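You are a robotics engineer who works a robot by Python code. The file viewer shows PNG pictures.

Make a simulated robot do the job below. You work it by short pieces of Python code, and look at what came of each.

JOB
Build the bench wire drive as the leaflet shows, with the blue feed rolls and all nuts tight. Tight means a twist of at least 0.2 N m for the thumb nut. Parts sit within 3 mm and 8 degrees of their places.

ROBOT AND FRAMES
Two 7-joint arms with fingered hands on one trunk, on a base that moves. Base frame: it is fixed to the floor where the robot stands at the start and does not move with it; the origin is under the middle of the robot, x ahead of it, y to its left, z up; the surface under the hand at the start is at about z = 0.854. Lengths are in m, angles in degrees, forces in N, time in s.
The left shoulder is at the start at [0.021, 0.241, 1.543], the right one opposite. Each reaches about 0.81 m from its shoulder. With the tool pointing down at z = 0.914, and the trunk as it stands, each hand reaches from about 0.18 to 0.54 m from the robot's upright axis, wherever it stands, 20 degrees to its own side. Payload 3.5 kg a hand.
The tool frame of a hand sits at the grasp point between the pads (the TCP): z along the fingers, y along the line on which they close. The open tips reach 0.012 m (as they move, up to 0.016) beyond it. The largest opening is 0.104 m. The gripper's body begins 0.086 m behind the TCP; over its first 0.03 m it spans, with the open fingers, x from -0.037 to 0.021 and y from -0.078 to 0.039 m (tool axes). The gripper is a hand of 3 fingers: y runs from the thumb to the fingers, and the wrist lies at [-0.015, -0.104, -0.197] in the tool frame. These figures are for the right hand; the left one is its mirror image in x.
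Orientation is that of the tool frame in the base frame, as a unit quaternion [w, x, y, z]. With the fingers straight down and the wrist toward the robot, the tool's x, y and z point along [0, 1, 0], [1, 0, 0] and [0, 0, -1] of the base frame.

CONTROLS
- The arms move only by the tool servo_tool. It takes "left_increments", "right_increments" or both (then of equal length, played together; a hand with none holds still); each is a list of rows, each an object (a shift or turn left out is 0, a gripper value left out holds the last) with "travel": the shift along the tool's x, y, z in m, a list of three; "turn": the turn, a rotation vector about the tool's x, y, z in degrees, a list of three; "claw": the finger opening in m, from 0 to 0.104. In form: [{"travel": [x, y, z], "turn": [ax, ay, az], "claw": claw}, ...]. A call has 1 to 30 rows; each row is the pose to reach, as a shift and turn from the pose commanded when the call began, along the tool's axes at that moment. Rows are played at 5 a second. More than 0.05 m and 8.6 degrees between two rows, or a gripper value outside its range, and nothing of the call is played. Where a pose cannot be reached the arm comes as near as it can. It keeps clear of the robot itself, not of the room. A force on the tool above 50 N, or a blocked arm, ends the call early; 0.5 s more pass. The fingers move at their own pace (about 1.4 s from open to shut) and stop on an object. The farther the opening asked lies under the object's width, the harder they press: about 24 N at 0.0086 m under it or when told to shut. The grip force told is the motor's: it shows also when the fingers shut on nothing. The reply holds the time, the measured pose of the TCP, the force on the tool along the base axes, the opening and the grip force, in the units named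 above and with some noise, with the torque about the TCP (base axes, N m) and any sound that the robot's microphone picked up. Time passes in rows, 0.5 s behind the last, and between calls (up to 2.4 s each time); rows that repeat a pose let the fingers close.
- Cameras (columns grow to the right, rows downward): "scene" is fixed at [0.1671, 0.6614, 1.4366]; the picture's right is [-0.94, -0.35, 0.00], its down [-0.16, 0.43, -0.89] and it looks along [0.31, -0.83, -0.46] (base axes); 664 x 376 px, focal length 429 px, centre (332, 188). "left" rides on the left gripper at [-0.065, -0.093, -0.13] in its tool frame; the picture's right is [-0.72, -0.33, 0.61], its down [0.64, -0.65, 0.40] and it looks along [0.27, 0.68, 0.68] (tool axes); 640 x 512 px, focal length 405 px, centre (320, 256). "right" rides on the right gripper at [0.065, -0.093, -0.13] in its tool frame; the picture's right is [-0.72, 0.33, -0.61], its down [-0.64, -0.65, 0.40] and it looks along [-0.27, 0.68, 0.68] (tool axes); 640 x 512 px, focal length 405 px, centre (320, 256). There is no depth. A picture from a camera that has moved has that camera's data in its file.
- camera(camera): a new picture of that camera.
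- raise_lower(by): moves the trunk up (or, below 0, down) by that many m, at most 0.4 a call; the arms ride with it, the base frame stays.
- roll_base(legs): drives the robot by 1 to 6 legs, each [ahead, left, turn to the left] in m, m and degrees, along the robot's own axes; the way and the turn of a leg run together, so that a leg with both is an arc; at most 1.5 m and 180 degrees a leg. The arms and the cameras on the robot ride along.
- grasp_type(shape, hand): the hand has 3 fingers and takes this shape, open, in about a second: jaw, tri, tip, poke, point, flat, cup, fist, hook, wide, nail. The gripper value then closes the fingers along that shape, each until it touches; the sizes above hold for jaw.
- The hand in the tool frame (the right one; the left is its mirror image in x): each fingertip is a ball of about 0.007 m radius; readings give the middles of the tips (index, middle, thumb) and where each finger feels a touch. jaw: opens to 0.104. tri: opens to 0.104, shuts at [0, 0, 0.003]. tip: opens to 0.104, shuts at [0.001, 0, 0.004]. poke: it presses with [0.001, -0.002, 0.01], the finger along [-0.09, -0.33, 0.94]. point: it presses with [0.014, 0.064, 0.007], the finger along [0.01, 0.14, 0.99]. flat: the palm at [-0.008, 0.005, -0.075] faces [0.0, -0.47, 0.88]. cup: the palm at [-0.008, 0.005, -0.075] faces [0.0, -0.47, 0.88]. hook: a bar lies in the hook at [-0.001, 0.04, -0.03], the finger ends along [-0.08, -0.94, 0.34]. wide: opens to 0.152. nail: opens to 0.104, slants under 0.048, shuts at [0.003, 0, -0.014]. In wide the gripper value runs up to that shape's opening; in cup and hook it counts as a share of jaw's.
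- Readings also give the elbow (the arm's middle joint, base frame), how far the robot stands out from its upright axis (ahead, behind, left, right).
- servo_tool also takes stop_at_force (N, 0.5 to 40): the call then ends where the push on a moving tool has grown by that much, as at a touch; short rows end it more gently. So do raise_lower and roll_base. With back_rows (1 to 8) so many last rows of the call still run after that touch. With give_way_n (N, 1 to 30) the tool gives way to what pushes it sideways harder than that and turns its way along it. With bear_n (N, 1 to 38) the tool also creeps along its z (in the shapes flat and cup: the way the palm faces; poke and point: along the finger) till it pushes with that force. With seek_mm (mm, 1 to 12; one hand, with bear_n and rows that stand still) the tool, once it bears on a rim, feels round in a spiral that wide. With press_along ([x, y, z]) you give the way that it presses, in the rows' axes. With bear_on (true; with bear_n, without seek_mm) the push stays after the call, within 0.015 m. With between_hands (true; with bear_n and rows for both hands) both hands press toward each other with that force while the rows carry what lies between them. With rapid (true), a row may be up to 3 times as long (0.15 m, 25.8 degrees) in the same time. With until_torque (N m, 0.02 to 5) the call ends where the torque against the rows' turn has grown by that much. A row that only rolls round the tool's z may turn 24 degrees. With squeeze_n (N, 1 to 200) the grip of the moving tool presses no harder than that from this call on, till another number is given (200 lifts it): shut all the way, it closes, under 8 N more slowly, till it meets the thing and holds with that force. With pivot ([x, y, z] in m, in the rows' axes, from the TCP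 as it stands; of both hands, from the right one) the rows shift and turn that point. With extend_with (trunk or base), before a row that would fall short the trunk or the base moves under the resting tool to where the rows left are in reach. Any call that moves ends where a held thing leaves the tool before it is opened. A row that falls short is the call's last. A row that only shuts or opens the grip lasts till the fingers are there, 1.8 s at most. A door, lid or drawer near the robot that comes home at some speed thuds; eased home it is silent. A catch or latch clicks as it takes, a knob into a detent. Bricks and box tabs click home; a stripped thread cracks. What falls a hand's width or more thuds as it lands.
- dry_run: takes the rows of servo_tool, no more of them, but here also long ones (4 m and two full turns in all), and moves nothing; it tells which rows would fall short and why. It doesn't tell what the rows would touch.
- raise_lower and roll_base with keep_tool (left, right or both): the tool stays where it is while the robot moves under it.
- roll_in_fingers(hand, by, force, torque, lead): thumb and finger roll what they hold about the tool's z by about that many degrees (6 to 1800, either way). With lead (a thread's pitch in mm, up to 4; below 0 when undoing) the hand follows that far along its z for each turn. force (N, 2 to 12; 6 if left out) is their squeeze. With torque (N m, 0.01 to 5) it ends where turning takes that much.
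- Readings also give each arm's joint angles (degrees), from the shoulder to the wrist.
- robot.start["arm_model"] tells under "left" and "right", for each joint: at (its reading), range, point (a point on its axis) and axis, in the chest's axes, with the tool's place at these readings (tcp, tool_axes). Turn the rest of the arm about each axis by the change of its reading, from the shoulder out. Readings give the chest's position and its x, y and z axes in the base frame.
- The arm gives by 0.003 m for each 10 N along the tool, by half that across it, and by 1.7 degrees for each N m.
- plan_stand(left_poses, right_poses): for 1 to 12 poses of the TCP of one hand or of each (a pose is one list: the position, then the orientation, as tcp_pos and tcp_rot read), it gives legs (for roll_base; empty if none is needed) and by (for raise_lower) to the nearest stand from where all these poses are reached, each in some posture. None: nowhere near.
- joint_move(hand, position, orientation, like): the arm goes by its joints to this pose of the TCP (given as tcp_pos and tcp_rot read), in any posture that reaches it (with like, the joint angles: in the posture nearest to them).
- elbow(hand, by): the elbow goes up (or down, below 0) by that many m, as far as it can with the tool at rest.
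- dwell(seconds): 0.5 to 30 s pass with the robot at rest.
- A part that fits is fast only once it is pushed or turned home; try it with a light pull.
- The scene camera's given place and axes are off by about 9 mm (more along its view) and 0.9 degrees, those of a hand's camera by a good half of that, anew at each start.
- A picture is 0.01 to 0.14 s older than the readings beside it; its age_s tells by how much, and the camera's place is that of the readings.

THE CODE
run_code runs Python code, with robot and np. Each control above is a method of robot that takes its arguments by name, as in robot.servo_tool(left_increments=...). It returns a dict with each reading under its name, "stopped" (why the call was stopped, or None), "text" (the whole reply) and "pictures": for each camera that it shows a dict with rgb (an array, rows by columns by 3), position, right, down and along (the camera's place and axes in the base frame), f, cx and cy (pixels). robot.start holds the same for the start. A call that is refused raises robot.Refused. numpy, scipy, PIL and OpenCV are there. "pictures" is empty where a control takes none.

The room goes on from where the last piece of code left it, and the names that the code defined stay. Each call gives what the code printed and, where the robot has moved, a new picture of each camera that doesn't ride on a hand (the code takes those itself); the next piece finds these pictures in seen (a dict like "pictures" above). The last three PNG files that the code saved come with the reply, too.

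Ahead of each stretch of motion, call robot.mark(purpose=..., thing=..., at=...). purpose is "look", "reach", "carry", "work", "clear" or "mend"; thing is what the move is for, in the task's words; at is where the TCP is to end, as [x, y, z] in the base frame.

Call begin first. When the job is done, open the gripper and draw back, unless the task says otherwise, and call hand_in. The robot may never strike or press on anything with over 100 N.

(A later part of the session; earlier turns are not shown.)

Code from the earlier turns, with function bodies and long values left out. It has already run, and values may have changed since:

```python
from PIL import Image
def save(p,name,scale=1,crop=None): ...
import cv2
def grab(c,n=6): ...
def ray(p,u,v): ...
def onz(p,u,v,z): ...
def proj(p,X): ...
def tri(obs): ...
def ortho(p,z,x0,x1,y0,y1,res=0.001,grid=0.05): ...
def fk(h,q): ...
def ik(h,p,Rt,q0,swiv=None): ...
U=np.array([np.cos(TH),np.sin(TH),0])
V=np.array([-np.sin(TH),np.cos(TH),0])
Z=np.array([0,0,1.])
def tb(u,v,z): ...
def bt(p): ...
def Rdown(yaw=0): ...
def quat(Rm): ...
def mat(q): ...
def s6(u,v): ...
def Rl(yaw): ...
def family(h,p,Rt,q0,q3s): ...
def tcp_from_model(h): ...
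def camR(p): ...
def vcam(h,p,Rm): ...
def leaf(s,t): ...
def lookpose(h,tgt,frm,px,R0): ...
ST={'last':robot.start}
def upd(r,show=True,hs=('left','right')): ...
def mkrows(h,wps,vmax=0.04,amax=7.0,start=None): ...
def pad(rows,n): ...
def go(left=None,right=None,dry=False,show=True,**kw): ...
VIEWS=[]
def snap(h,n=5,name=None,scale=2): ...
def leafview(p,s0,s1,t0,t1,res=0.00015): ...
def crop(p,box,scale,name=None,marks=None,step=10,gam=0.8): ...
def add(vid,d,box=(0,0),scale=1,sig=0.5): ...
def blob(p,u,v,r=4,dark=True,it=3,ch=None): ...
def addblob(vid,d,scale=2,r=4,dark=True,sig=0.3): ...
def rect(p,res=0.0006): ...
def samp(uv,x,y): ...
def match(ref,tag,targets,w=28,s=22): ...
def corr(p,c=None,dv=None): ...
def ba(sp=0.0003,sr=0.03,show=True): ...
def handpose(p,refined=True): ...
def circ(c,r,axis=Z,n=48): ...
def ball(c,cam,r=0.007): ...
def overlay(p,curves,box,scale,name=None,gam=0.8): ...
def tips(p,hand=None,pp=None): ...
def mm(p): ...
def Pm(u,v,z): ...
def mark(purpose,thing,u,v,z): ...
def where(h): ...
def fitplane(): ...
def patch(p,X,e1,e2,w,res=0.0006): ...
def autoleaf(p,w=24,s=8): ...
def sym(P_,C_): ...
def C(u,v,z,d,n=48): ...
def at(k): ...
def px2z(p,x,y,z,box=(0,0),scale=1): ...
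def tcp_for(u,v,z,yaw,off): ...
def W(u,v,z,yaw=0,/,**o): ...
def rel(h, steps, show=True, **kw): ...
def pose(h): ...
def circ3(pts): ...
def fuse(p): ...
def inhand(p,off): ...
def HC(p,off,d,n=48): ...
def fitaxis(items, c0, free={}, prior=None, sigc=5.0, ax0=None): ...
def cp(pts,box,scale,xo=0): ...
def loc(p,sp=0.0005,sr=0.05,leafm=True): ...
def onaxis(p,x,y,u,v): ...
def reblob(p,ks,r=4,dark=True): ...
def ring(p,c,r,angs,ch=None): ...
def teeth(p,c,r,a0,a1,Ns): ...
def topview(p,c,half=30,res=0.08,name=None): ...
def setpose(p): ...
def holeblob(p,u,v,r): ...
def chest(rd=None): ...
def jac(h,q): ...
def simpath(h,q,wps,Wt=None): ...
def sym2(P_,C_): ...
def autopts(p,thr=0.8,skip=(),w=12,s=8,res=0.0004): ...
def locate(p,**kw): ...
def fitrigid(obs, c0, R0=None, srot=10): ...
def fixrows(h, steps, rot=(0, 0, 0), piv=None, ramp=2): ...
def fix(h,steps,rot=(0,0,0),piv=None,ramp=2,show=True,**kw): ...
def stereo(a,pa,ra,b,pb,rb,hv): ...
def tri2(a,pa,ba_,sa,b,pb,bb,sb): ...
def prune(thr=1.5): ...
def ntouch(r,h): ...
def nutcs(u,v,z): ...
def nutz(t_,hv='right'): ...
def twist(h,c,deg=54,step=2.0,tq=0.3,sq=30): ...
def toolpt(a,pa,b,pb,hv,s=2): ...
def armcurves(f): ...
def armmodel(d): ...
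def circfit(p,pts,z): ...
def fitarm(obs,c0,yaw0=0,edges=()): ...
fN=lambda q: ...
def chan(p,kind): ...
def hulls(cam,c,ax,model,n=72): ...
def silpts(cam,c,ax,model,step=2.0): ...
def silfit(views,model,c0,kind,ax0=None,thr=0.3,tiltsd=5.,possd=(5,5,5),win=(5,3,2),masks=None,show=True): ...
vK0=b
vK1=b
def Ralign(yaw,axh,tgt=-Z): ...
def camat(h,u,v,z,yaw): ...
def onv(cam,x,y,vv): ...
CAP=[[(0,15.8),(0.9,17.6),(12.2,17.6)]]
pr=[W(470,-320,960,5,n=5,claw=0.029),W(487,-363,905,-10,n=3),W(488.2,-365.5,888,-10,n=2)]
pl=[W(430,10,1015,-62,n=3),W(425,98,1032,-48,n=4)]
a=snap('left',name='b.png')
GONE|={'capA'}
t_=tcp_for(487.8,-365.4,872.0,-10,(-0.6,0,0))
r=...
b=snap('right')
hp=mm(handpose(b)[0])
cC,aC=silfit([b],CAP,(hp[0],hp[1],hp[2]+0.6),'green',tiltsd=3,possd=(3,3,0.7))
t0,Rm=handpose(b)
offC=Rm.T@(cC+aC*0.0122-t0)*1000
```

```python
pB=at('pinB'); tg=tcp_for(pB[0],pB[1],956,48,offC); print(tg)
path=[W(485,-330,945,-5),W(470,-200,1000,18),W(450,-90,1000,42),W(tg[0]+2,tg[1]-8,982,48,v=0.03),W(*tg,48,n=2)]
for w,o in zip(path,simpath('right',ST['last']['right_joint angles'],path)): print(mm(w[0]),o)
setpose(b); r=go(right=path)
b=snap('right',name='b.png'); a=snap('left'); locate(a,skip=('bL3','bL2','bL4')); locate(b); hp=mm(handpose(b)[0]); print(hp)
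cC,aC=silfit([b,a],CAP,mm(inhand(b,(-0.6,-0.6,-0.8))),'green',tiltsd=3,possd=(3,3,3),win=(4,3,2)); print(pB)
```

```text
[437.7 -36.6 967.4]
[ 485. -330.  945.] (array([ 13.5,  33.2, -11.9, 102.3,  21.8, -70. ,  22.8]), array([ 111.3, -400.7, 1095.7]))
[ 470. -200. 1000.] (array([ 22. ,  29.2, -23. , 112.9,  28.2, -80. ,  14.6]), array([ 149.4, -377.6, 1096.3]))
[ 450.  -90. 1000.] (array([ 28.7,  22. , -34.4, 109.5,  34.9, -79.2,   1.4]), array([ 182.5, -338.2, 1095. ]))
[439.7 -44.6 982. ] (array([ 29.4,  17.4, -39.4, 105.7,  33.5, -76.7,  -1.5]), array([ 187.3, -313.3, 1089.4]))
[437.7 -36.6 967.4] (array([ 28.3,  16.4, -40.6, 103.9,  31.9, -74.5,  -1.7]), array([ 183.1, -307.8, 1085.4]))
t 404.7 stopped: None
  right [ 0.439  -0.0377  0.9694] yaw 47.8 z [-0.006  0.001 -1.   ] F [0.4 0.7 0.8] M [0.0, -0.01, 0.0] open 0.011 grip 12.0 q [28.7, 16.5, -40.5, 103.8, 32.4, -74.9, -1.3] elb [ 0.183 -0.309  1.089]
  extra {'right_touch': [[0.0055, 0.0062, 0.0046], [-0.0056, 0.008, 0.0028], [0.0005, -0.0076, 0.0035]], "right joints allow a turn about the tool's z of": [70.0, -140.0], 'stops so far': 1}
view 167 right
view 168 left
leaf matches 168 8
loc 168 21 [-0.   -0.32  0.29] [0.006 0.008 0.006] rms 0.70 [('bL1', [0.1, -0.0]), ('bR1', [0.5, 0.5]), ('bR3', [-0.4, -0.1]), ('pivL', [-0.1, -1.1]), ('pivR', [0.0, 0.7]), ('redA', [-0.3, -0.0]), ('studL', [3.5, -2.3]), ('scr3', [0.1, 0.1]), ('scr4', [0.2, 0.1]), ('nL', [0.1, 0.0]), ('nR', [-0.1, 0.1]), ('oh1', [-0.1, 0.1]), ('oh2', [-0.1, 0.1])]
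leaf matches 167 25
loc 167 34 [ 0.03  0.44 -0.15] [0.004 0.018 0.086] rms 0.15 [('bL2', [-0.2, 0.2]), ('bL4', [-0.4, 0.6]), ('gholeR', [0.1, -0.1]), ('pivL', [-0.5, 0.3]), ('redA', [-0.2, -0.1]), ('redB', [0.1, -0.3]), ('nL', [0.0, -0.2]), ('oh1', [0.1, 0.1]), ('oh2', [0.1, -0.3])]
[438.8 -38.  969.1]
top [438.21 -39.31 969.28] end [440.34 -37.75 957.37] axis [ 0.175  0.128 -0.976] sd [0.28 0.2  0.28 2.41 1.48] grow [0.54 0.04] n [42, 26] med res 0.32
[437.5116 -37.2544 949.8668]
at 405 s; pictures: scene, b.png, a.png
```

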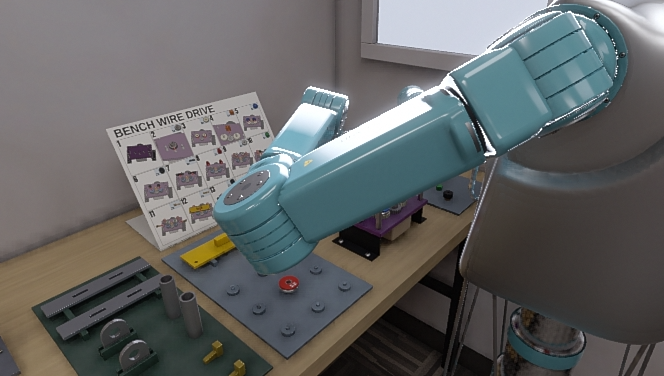

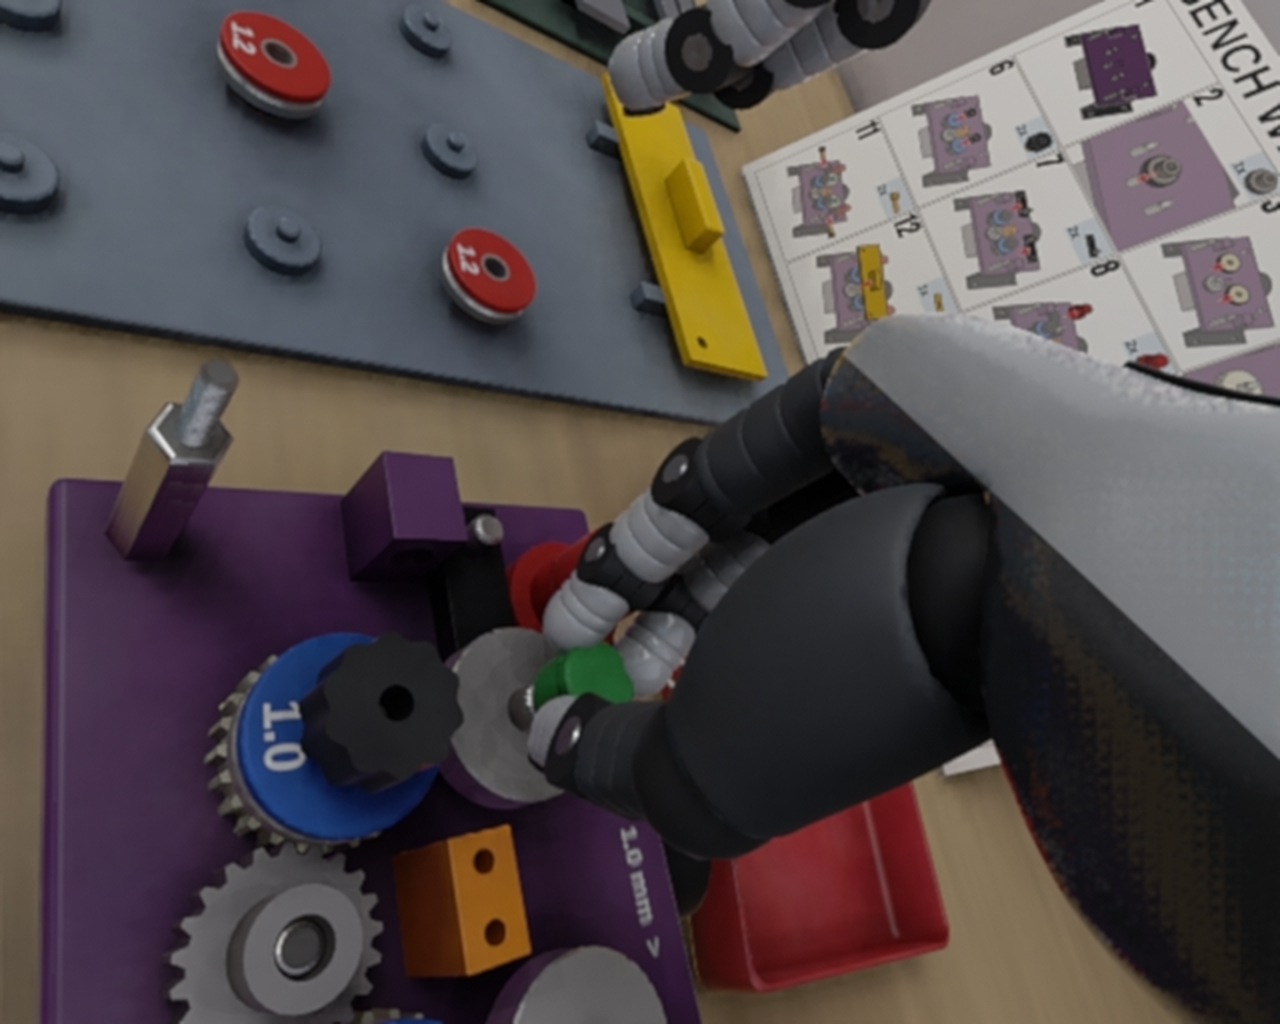

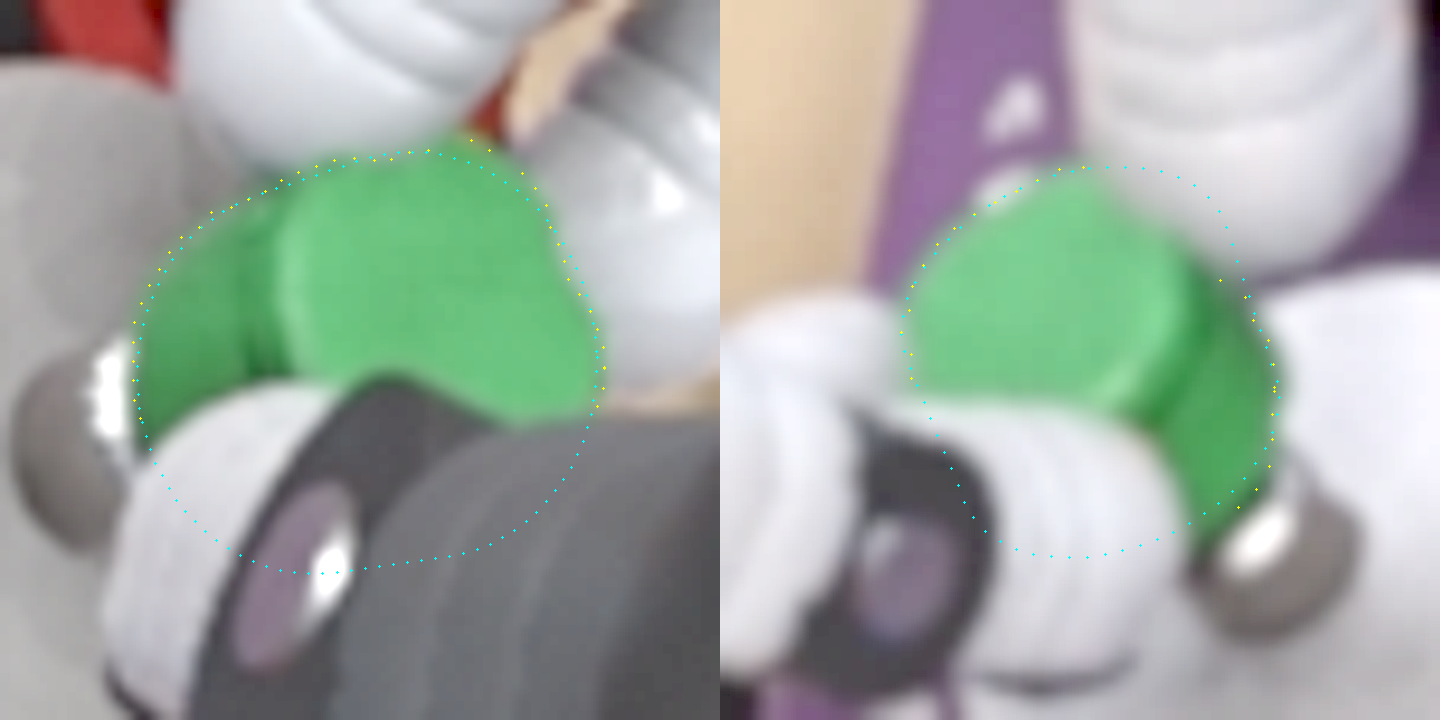

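```python
import inspect
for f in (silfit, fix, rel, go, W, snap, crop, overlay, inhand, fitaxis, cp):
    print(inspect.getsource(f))
print(where() if callable(where) else where)
```

```text
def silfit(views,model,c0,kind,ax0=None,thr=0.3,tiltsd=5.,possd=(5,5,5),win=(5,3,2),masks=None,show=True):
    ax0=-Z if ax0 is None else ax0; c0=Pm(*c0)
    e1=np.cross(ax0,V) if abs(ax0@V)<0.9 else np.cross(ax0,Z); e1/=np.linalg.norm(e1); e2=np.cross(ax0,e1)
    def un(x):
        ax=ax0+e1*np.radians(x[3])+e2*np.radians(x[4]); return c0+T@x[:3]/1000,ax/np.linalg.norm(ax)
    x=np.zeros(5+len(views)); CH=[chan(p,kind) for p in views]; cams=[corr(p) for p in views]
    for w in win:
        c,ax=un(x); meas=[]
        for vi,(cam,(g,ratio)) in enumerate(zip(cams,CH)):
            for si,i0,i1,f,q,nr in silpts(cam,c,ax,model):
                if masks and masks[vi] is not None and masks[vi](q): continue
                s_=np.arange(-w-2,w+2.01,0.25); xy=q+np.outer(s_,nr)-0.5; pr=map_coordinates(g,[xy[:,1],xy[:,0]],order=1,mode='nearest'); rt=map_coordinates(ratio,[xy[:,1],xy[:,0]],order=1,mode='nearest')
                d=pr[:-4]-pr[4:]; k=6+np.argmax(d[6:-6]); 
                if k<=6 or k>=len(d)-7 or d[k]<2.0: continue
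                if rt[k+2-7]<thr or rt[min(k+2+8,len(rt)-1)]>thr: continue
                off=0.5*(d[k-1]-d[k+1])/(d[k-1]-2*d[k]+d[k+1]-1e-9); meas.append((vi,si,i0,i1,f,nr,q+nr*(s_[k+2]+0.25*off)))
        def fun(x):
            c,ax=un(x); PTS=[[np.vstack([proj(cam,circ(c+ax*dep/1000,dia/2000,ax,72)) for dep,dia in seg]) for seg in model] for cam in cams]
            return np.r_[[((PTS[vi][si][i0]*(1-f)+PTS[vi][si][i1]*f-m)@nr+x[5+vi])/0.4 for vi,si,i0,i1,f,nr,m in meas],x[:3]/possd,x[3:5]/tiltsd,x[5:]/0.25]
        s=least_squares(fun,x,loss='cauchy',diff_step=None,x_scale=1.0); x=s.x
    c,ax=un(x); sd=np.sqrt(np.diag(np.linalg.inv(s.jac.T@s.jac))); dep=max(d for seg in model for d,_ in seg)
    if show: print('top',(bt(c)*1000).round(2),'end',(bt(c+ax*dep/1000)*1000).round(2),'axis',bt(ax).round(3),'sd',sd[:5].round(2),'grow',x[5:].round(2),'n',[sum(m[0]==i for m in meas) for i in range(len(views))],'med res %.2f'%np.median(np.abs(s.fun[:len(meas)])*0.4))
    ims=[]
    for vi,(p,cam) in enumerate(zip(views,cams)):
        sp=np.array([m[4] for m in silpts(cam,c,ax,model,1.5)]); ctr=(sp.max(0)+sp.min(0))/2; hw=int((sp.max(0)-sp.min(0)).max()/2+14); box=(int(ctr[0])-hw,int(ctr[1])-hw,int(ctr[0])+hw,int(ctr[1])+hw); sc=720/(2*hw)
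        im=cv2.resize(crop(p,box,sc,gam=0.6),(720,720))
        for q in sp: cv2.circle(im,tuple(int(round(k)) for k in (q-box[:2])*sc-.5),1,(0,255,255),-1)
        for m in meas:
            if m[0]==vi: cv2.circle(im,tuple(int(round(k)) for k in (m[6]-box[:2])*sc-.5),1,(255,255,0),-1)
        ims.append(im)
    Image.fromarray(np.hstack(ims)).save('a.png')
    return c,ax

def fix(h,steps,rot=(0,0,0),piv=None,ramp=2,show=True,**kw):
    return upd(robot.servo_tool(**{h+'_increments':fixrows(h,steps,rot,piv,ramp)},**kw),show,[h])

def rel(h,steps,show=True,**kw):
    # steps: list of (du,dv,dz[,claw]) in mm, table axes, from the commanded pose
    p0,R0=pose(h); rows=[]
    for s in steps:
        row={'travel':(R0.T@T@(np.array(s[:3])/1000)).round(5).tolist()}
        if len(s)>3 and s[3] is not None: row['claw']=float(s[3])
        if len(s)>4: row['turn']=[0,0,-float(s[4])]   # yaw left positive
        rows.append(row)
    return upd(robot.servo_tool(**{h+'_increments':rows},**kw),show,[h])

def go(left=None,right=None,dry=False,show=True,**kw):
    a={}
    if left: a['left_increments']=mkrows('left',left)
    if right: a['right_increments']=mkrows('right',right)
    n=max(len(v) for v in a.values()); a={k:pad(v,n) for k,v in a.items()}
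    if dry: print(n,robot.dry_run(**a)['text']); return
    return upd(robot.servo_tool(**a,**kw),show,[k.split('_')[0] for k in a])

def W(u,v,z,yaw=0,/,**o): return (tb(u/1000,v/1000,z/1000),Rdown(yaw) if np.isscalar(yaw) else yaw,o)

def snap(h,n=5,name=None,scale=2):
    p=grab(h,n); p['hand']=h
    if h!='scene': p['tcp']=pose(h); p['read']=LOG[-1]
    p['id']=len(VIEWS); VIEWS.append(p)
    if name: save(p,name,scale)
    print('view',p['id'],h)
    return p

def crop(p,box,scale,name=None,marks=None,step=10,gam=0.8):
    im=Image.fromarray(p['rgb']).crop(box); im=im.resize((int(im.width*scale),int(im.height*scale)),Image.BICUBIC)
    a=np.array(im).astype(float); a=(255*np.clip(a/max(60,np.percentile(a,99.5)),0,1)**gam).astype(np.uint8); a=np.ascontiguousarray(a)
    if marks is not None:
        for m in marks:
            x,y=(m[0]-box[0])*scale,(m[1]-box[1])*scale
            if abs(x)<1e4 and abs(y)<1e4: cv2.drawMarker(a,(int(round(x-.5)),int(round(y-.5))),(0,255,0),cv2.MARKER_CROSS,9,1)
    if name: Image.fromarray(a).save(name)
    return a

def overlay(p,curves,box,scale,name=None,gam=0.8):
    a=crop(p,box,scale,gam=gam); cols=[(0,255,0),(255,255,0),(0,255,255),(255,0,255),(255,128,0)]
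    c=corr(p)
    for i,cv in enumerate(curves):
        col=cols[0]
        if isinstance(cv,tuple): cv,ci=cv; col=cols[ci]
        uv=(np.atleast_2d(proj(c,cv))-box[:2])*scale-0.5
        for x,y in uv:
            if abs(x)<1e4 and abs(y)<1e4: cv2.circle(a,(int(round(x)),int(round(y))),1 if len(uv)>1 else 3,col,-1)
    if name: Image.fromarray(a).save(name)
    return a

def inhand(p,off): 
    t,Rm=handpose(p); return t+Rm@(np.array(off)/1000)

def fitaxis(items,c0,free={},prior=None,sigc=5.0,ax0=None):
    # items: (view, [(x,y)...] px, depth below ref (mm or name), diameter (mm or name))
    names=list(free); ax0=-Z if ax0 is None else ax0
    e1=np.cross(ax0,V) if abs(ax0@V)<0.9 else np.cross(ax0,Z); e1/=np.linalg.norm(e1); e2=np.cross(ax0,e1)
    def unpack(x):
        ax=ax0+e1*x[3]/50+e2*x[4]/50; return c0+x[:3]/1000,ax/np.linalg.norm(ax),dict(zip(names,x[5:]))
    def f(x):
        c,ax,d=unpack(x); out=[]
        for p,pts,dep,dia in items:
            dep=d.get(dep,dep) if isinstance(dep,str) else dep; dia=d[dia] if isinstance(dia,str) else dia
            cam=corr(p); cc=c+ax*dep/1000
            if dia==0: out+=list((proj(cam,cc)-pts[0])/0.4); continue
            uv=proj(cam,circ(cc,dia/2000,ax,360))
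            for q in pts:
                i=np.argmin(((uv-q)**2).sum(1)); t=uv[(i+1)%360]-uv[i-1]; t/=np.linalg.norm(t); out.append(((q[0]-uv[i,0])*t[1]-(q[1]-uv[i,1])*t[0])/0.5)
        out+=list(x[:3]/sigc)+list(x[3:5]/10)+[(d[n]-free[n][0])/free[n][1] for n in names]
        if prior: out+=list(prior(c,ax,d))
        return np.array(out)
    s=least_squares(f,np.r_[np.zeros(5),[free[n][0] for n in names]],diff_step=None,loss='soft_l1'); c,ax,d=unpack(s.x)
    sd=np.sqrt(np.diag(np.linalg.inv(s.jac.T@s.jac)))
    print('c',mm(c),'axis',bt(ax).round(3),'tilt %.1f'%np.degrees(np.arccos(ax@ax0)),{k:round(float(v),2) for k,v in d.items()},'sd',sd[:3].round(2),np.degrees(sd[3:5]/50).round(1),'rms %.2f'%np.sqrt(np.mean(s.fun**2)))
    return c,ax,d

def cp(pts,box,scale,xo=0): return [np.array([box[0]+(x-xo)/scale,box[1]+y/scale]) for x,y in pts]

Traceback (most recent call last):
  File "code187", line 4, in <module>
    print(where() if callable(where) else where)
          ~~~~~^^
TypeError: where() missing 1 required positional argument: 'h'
at 405 s; pictures: none, as the robot has not moved
```

```python
b=VIEWS[167]; a=VIEWS[168]
print(where('right')); print(at('pinB'),at('pinA'))
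ims=[]
for p in (b,a):
    q=proj(corr(p),Pm(438.2,-38.5,958)); hw=60 if p is b else 45
    box=(int(q[0])-hw,int(q[1])-hw,int(q[0])+hw,int(q[1])+hw); print(box, mm(corr(p)['position']))
    ims.append(cv2.resize(crop(p,box,900/(2*hw),gam=0.6),(900,900)))
Image.fromarray(np.hstack(ims)).save('a.png')
```

```text
right at [438.8 -37.6 969.1] yaw 47.86 z [-0.0064  0.0011 -1.    ] tips [[8.7, 10.5, 4.0], [-9.0, 10.9, 2.7], [0.5, -14.2, 2.8]]
None
[437.5116 -37.2544 949.8668] [ 437.2435 -108.9527  949.5665]
(223, 288, 343, 408) [ 333.9  -63.3 1104.3]
(381, 112, 471, 202) [ 319.8  126.5 1155.2]
at 405 s; pictures: a.png
```

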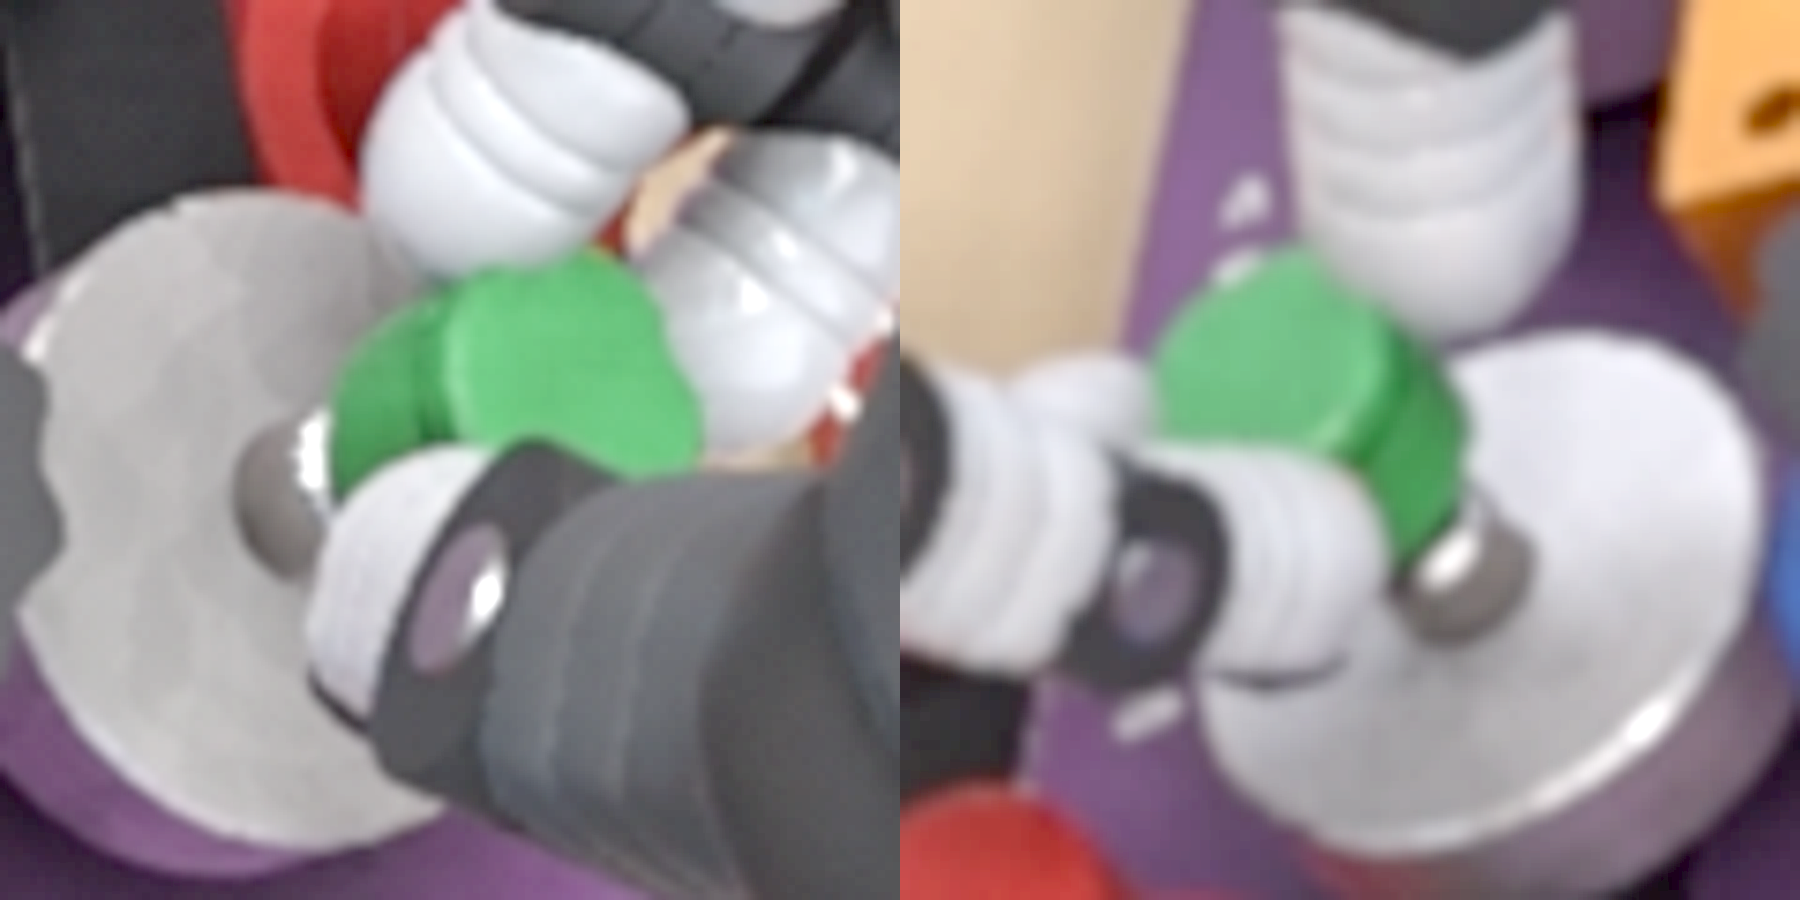

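```python
bb=(223,288,343,408); ba=(381,112,471,202)
items=[(b,cp([(330,440),(335,400),(351,360),(380,325),(333,485)],bb,7.5),12.2,'d'),
       (b,cp([(600,254),(636,275),(703,425),(699,460)],bb,7.5),0.9,'d'),
       (b,cp([(452,375),(460,330),(466,420)],bb,7.5),0.3,'dh'),
       (a,cp([(1155,370),(1170,325),(1205,285),(1270,254),(1305,249)],ba,10,900),0.9,'d'),
       (a,cp([(1382,365),(1372,410),(1340,441)],ba,10,900),0.3,'dh'),
       (a,cp([(1469,440),(1462,490),(1435,535),(1402,560)],ba,10,900),12.2,'d')]
c,ax,d=fitaxis(items,Pm(438.4,-38.5,969.5),{'d':(17.6,0.5),'dh':(15.5,1.0)})
print('end',mm(c+ax*0.0122))
# pin foot on the roll
items=[(b,cp([(235,495),(243,455),(270,424),(245,540),(270,570),(295,582)],bb,7.5),0,'d'),
       (a,cp([(1535,570),(1520,615),(1480,642),(1440,645),(1410,625),(1522,530)],ba,10,900),0,'d')]
c2,ax2,d2=fitaxis(items,Pm(437.5,-37.2,943),{'d':(10.2,0.5)},prior=lambda c,ax,d:[ax@U/0.01,ax@V/0.01])
cur=[circ(c,0.0079,ax,72),(circ(c+ax*0.0009,0.0088,ax,72),1),(circ(c+ax*0.0122,0.0088,ax,72),1),(circ(c2,0.005,-Z,60),2),(circ(Pm(437.5,-37.2,950.3),0.005,-Z,60),3)]
Image.fromarray(np.hstack([overlay(b,cur,bb,7.5,gam=0.6),overlay(a,cur,ba,10,gam=0.6)])).save('a.png')
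```

```text
c [439.2 -37.  969.1] axis [ 0.079 -0.132 -0.988] tilt 8.9 {'d': 18.44, 'dh': 14.73} sd [0.41 0.36 0.34] [2.7 2.6] rms 0.98
end [440.2 -38.7 957. ]
c [437.1 -37.4 943.2] axis [-0. -0. -1.] tilt 0.0 {'d': 9.88} sd [0.24 0.18 0.36] [0.6 0.6] rms 0.57
at 405 s; pictures: a.png
```

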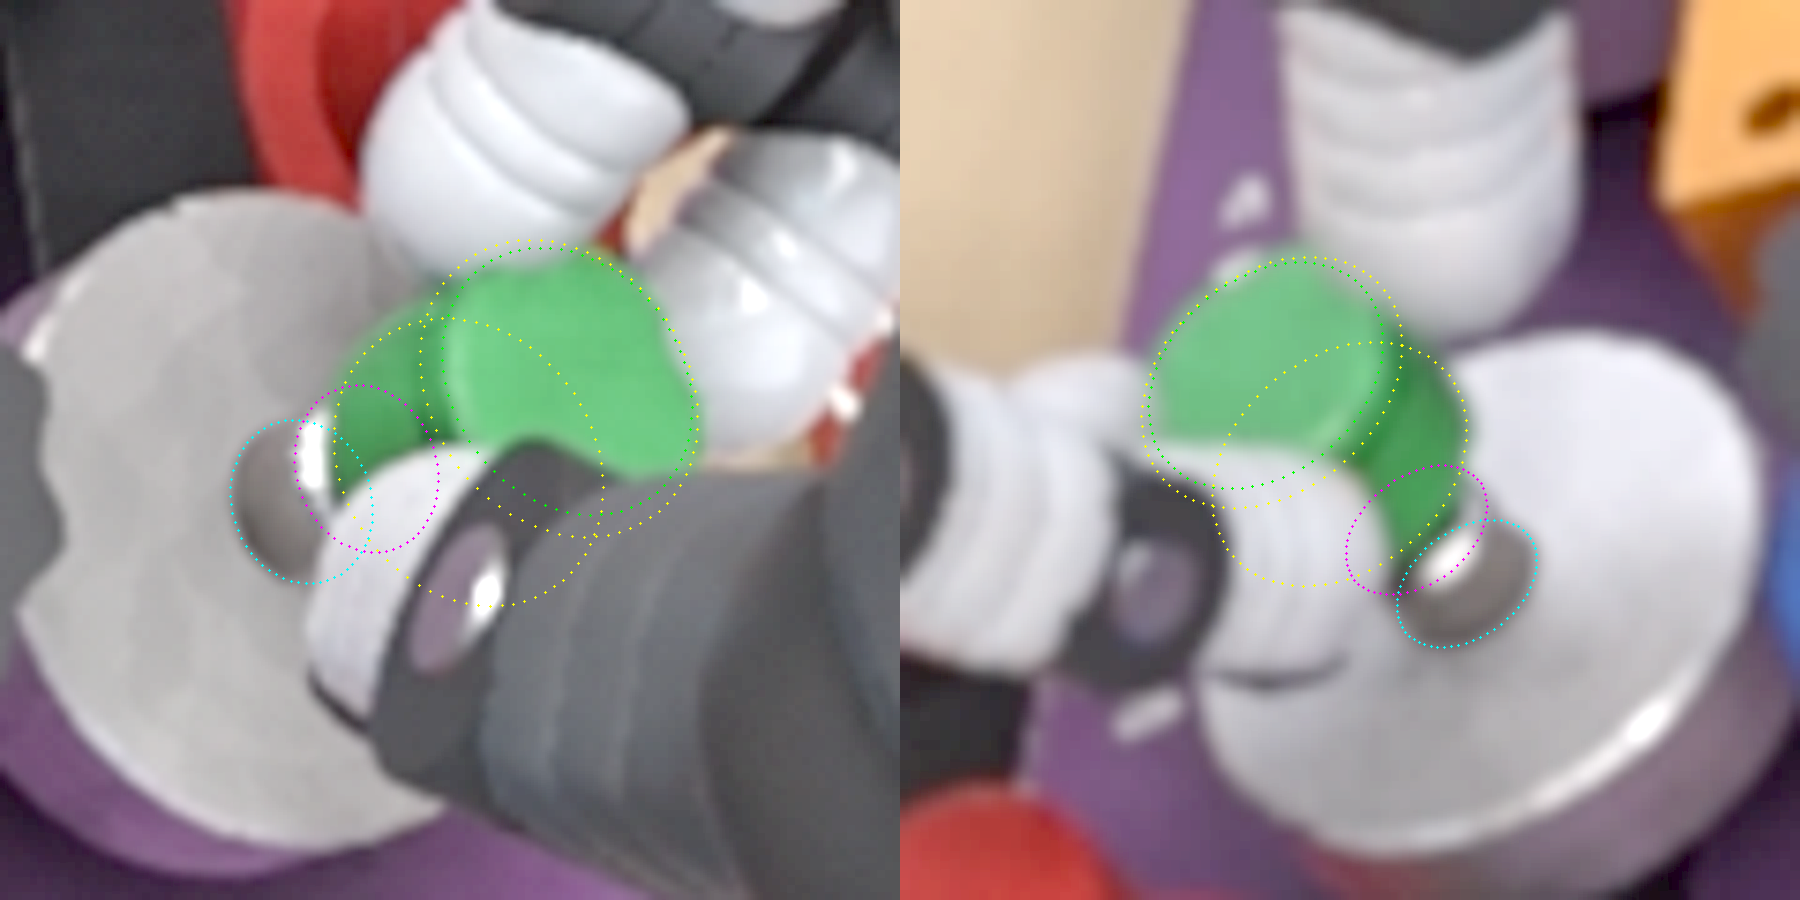

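```python
res=[]
for p in VIEWS:
    try:
        cam=corr(p)
    except Exception as e: continue
    for nm,X in (('capB',Pm(405.8,-344,867)),):
        d=X-cam['position']; dist=np.linalg.norm(d)
        if d@cam['along']<=0: continue
        q=proj(cam,X)
        if 20<q[0]<p['rgb'].shape[1]-20 and 20<q[1]<p['rgb'].shape[0]-20 and p.get('hand')!='scene':
            res.append((d@cam['along'],p['id'],p.get('hand'),q.round(0),np.degrees(np.arcsin(-d[2]/dist)).round(0)))
res.sort(key=lambda r:r[0])
for r in res[:14]: print(r)
ims=[]
for dep,i,h,q,el in res[:8]:
    hw=int(405*0.02/dep); box=(int(q[0])-hw,int(q[1])-hw,int(q[0])+hw,int(q[1])+hw)
    im=cv2.resize(crop(VIEWS[i],box,450/(2*hw),gam=0.6),(450,450)); cv2.putText(im,str(i),(5,25),0,0.8,(255,255,0),2); ims.append(im)
while len(ims)<8: ims.append(np.zeros((450,450,3),np.uint8))
Image.fromarray(np.vstack([np.hstack(ims[:4]),np.hstack(ims[4:])])).save('a.png')
```

```text
(np.float64(0.18131447876057882), 36, 'right', array([329., 435.]), np.float64(50.0))
(np.float64(0.19832102015899944), 143, 'right', array([161., 241.]), np.float64(57.0))
(np.float64(0.19932981002616867), 35, 'right', array([294., 439.]), np.float64(55.0))
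(np.float64(0.20049456424925632), 55, 'right', array([318., 451.]), np.float64(52.0))
(np.float64(0.2044297108381784), 144, 'right', array([166., 261.]), np.float64(59.0))
(np.float64(0.21265487699674254), 34, 'right', array([139., 440.]), np.float64(74.0))
(np.float64(0.24787609889597056), 141, 'right', array([199., 335.]), np.float64(63.0))
(np.float64(0.3740072748197532), 162, 'left', array([370.,  40.]), np.float64(28.0))
(np.float64(0.37687431740729793), 156, 'left', array([282., 163.]), np.float64(31.0))
(np.float64(0.3852481207650863), 160, 'left', array([383.,  50.]), np.float64(30.0))
(np.float64(0.3940346580181169), 154, 'left', array([300., 177.]), np.float64(34.0))
(np.float64(0.5546730917567526), 128, 'left', array([287.,  93.]), np.float64(25.0))
(np.float64(0.5547649223243716), 120, 'left', array([287.,  92.]), np.float64(25.0))
(np.float64(0.5547658360840472), 122, 'left', array([287.,  92.]), np.float64(25.0))
at 405 s; pictures: a.png
```

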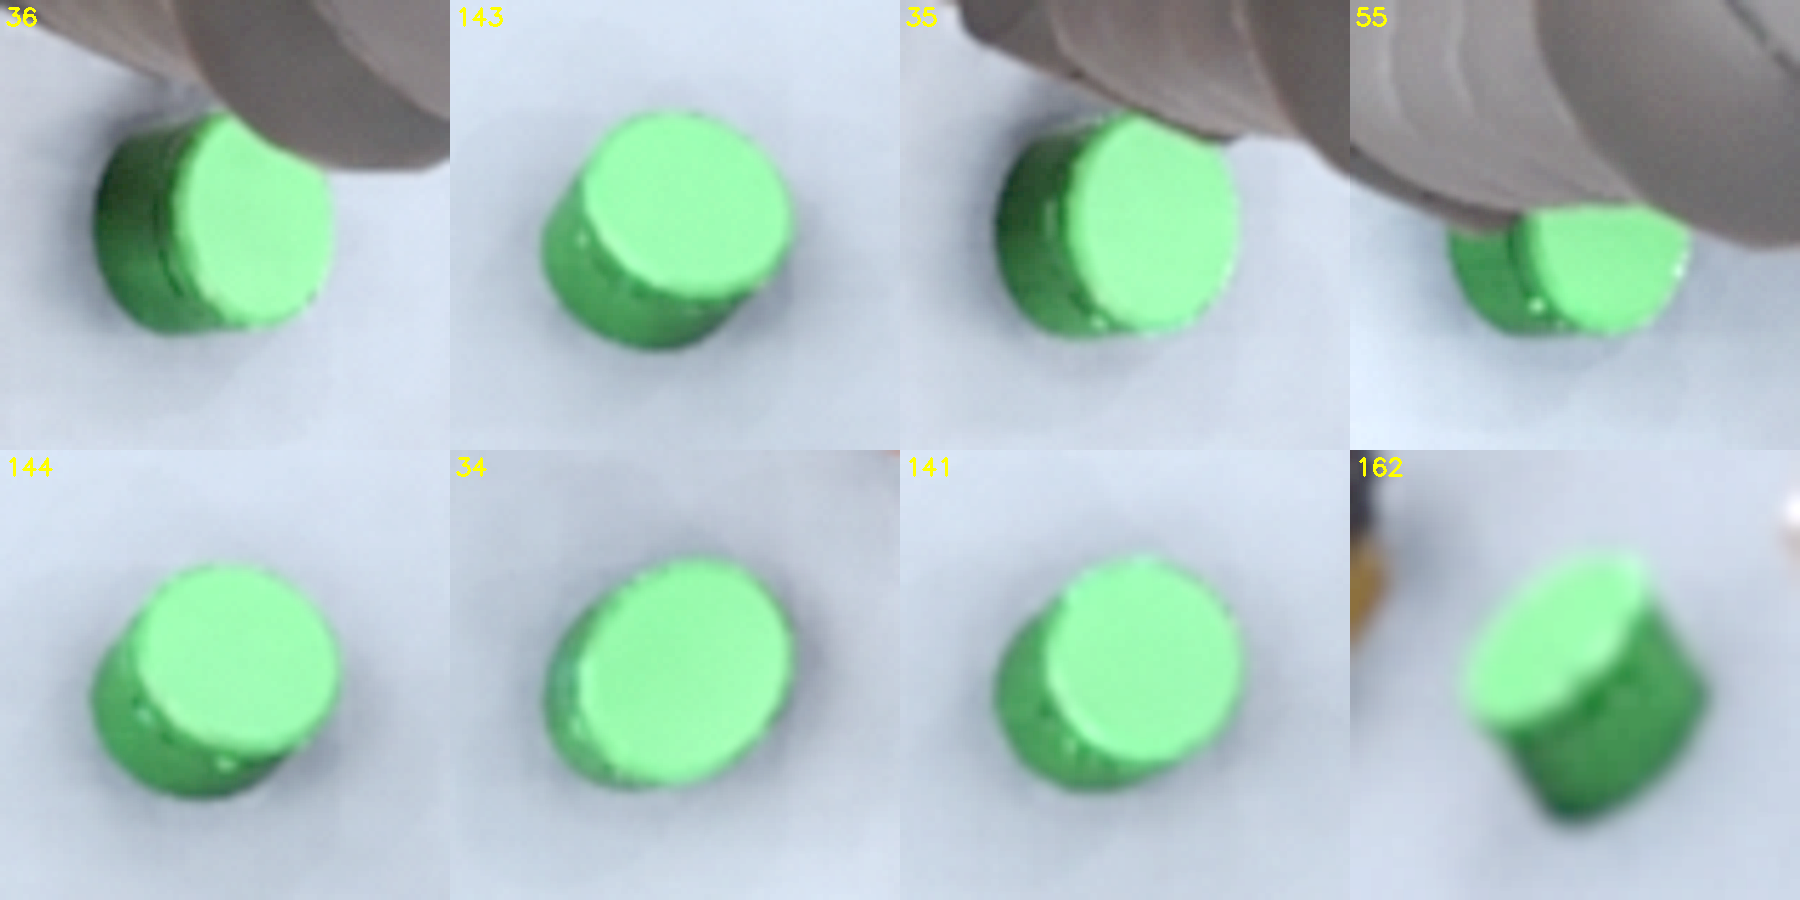

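```python
def mk(box,sc,xo,keep):
    def m(q):
        x,y=(q[0]-box[0])*sc+xo,(q[1]-box[1])*sc
        return not any(x0<=x<=x1 and y0<=y<=y1 for x0,y0,x1,y1 in keep)
    return m
mb=mk(bb,7.5,0,[(310,280,430,490),(585,235,630,285),(685,390,720,465)])
ma=mk(ba,10,900,[(1130,230,1310,385),(1435,360,1490,540)])
for tsd in (20.,):
    c,ax=silfit([b,a],CAP,(438.4,-38.5,969.5),'green',tiltsd=tsd,masks=[mb,ma],win=(6,3,2))
# check model on cap B on the tray
Image.open('a.png').save('b.png')
cB,axB=silfit([VIEWS[143],VIEWS[141],VIEWS[156]],CAP,(405.8,-344,872.6),'green',tiltsd=20.)
```

```text
top [438.48 -38.02 969.53] end [440.26 -38.01 957.46] axis [ 0.146  0.001 -0.989] sd [0.46 0.27 0.27 2.78 1.66] grow [ 0.63 -0.01] n [24, 19] med res 0.17
top [ 405.71 -344.03  872.25] end [ 405.91 -344.09  860.06] axis [ 0.017 -0.005 -1.   ] sd [0.2  0.12 0.14 1.58 1.02] grow [ 0.05 -0.04 -0.23] n [64, 53, 35] med res 0.21
at 405 s; pictures: b.png
```

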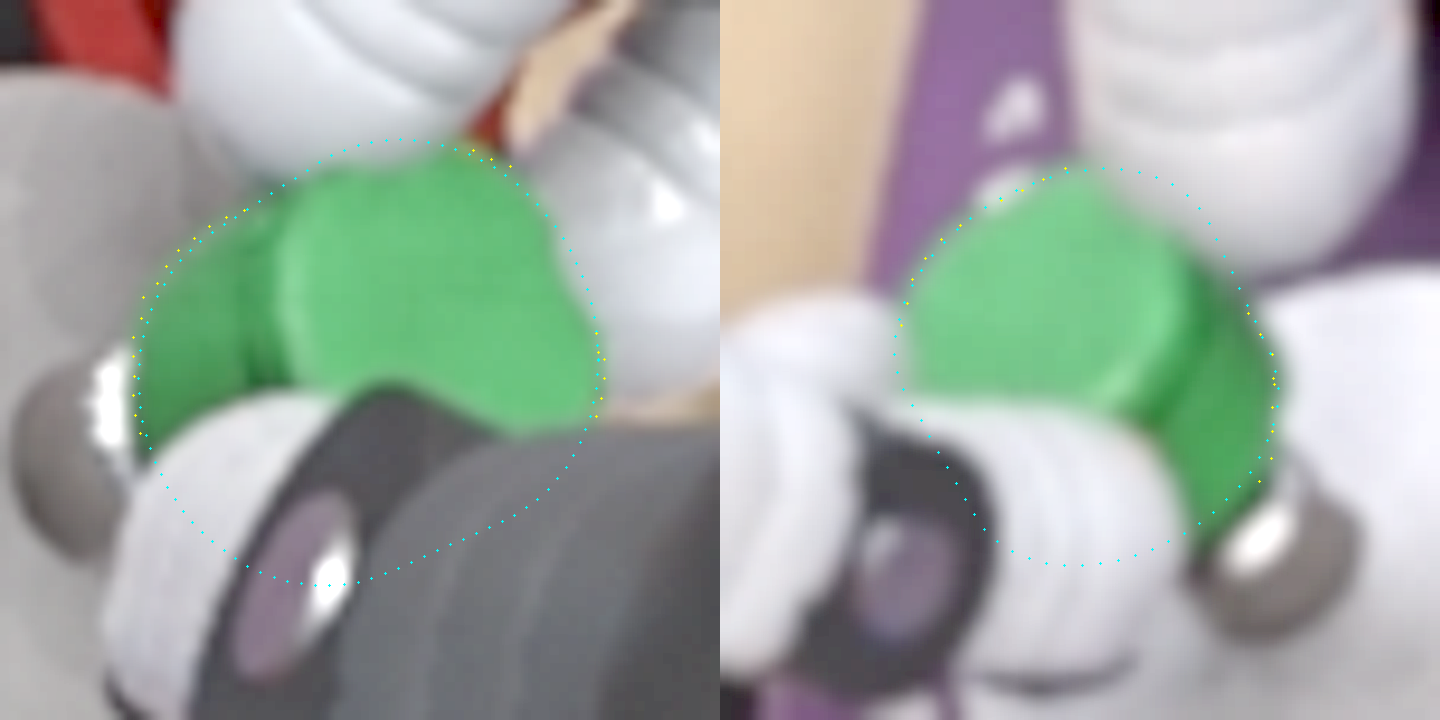

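```python
for p in VIEWS[160:]: print(p['id'],p['hand'],mm(p['tcp'][0]) if 'tcp' in p else None, p['read'].get('right_opening',None) if 'read' in p else None)
ims=[]
for p in VIEWS[163:168]:
    if p['hand']=='right':
        im=crop(p,(243,308,323,388),7.5,gam=0.6); cv2.putText(im,str(p['id']),(5,25),0,0.8,(255,255,0),2); ims.append(im)
Image.fromarray(np.hstack(ims)).save('a.png')
```

```text
160 left [436.3 -37.3 963.6] 0.0276
161 right [ 456.5 -245.  1020. ] 0.0276
162 left [434.8 -38.9 942.4] 0.0276
163 right [ 456.4 -244.9 1020.1] 0.0276
164 left [ 423.9   98.3 1032.6] 0.0276
165 right [ 485.8 -365.8  888.3] 0.0276
166 right [ 489.2 -364.7  900. ] 0.0113
167 right [438.8 -37.6 969.1] 0.011
168 left [ 423.8   98.3 1032.7] 0.011
at 405 s; pictures: none, as the robot has not moved
```

```python
ims=[]
for p in VIEWS[165:168]:
    if p['hand']=='right':
        im=crop(p,(243,308,323,388),7.5,gam=0.6); cv2.putText(im,str(p['id']),(5,25),0,0.8,(255,255,0),2); ims.append(im)
print(len(ims),[i.shape for i in ims])
Image.fromarray(np.hstack(ims)).save('c.png')
```

```text
3 [(600, 600, 3), (600, 600, 3), (600, 600, 3)]
at 405 s; pictures: c.png
```

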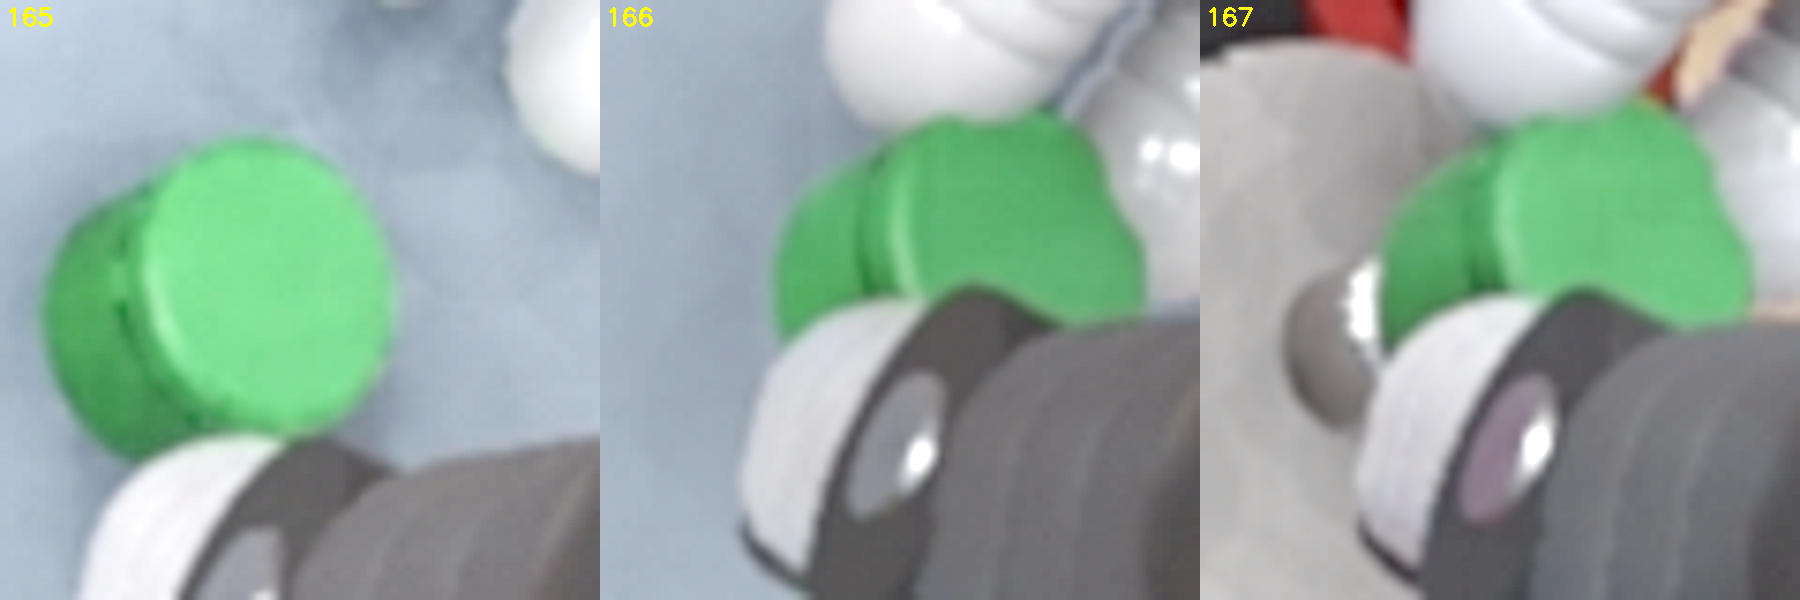

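```python
mark('carry','green cap',437.3,-37.3,954.5)
r=fix('right',[(-1.5,0.4,-2),(-2.8,0.7,-4.2),(-2.8,0.7,-4.2)],rot=(0,5,0),piv=(440.2,-38.0,957.4),stop_at_force=4)
b=snap('right'); a=snap('left')
for p in (b,a): locate(p,skip=('bL1','bL2','bL3','bL4','studL'))
ims=[];BX=[]
for p in (b,a):
    q=proj(corr(p),Pm(437.5,-37.3,956)); hw=50 if p is b else 36
    box=(int(q[0])-hw,int(q[1])-hw,int(q[0])+hw,int(q[1])+hw); print(box); BX.append(box)
    cur=[(circ(Pm(437.3,-37.3,943.2),0.005,-Z,40),2),(circ(Pm(437.3,-37.3,953.2),0.0088,-Z,40),1),(circ(Pm(437.3,-37.3,964.5),0.0088,-Z,40),1)]
    ims.append(overlay(p,cur,box,450/hw,gam=0.6))
Image.fromarray(np.hstack(ims)).save('a1.png')
```

```text
t 405.6 stopped: None
  right [ 0.4379 -0.0378  0.9649] yaw 47.9 z [-0.091  0.003 -0.996] F [-0.2  0.6  0.9] M [-0.03, -0.02, 0.0] open 0.0105 grip 11.5 q [30.6, 15.3, -40.0, 100.0, 36.0, -77.5, -1.6] elb [ 0.193 -0.3    1.091]
  extra {'right_touch': [[0.0052, 0.0069, 0.0037], [-0.0062, 0.008, 0.0027], [0.0, -0.0082, 0.0033]], "right joints allow a turn about the tool's z of": [80.0, -110.0], 'stops so far': 1}
view 169 right
view 170 left
leaf matches 169 25
loc 169 32 [0.23 0.73 0.04] [-0.035 -0.013  0.001] rms 0.12 [('gholeR', [-0.0, 0.1]), ('pivL', [0.1, 0.4]), ('redA', [-0.2, 0.0]), ('redB', [0.1, -0.2]), ('nL', [-0.3, 0.1]), ('oh1', [0.2, 0.1]), ('oh2', [0.1, -0.2])]
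leaf matches 170 8
loc 170 19 [ 0.03 -0.28  0.31] [-0.001  0.011  0.026] rms 0.32 [('bR1', [0.5, 0.3]), ('bR3', [-0.8, 0.2]), ('pivL', [-0.2, -1.2]), ('pivR', [0.0, 0.7]), ('redA', [-0.3, -0.1]), ('scr3', [0.2, 0.0]), ('scr4', [0.1, 0.0]), ('nL', [0.0, -0.1]), ('nR', [-0.2, -0.1]), ('oh1', [-0.2, -0.0]), ('oh2', [0.0, 0.1])]
(238, 295, 338, 395)
(392, 123, 464, 195)
at 406 s; pictures: scene, a1.png
```

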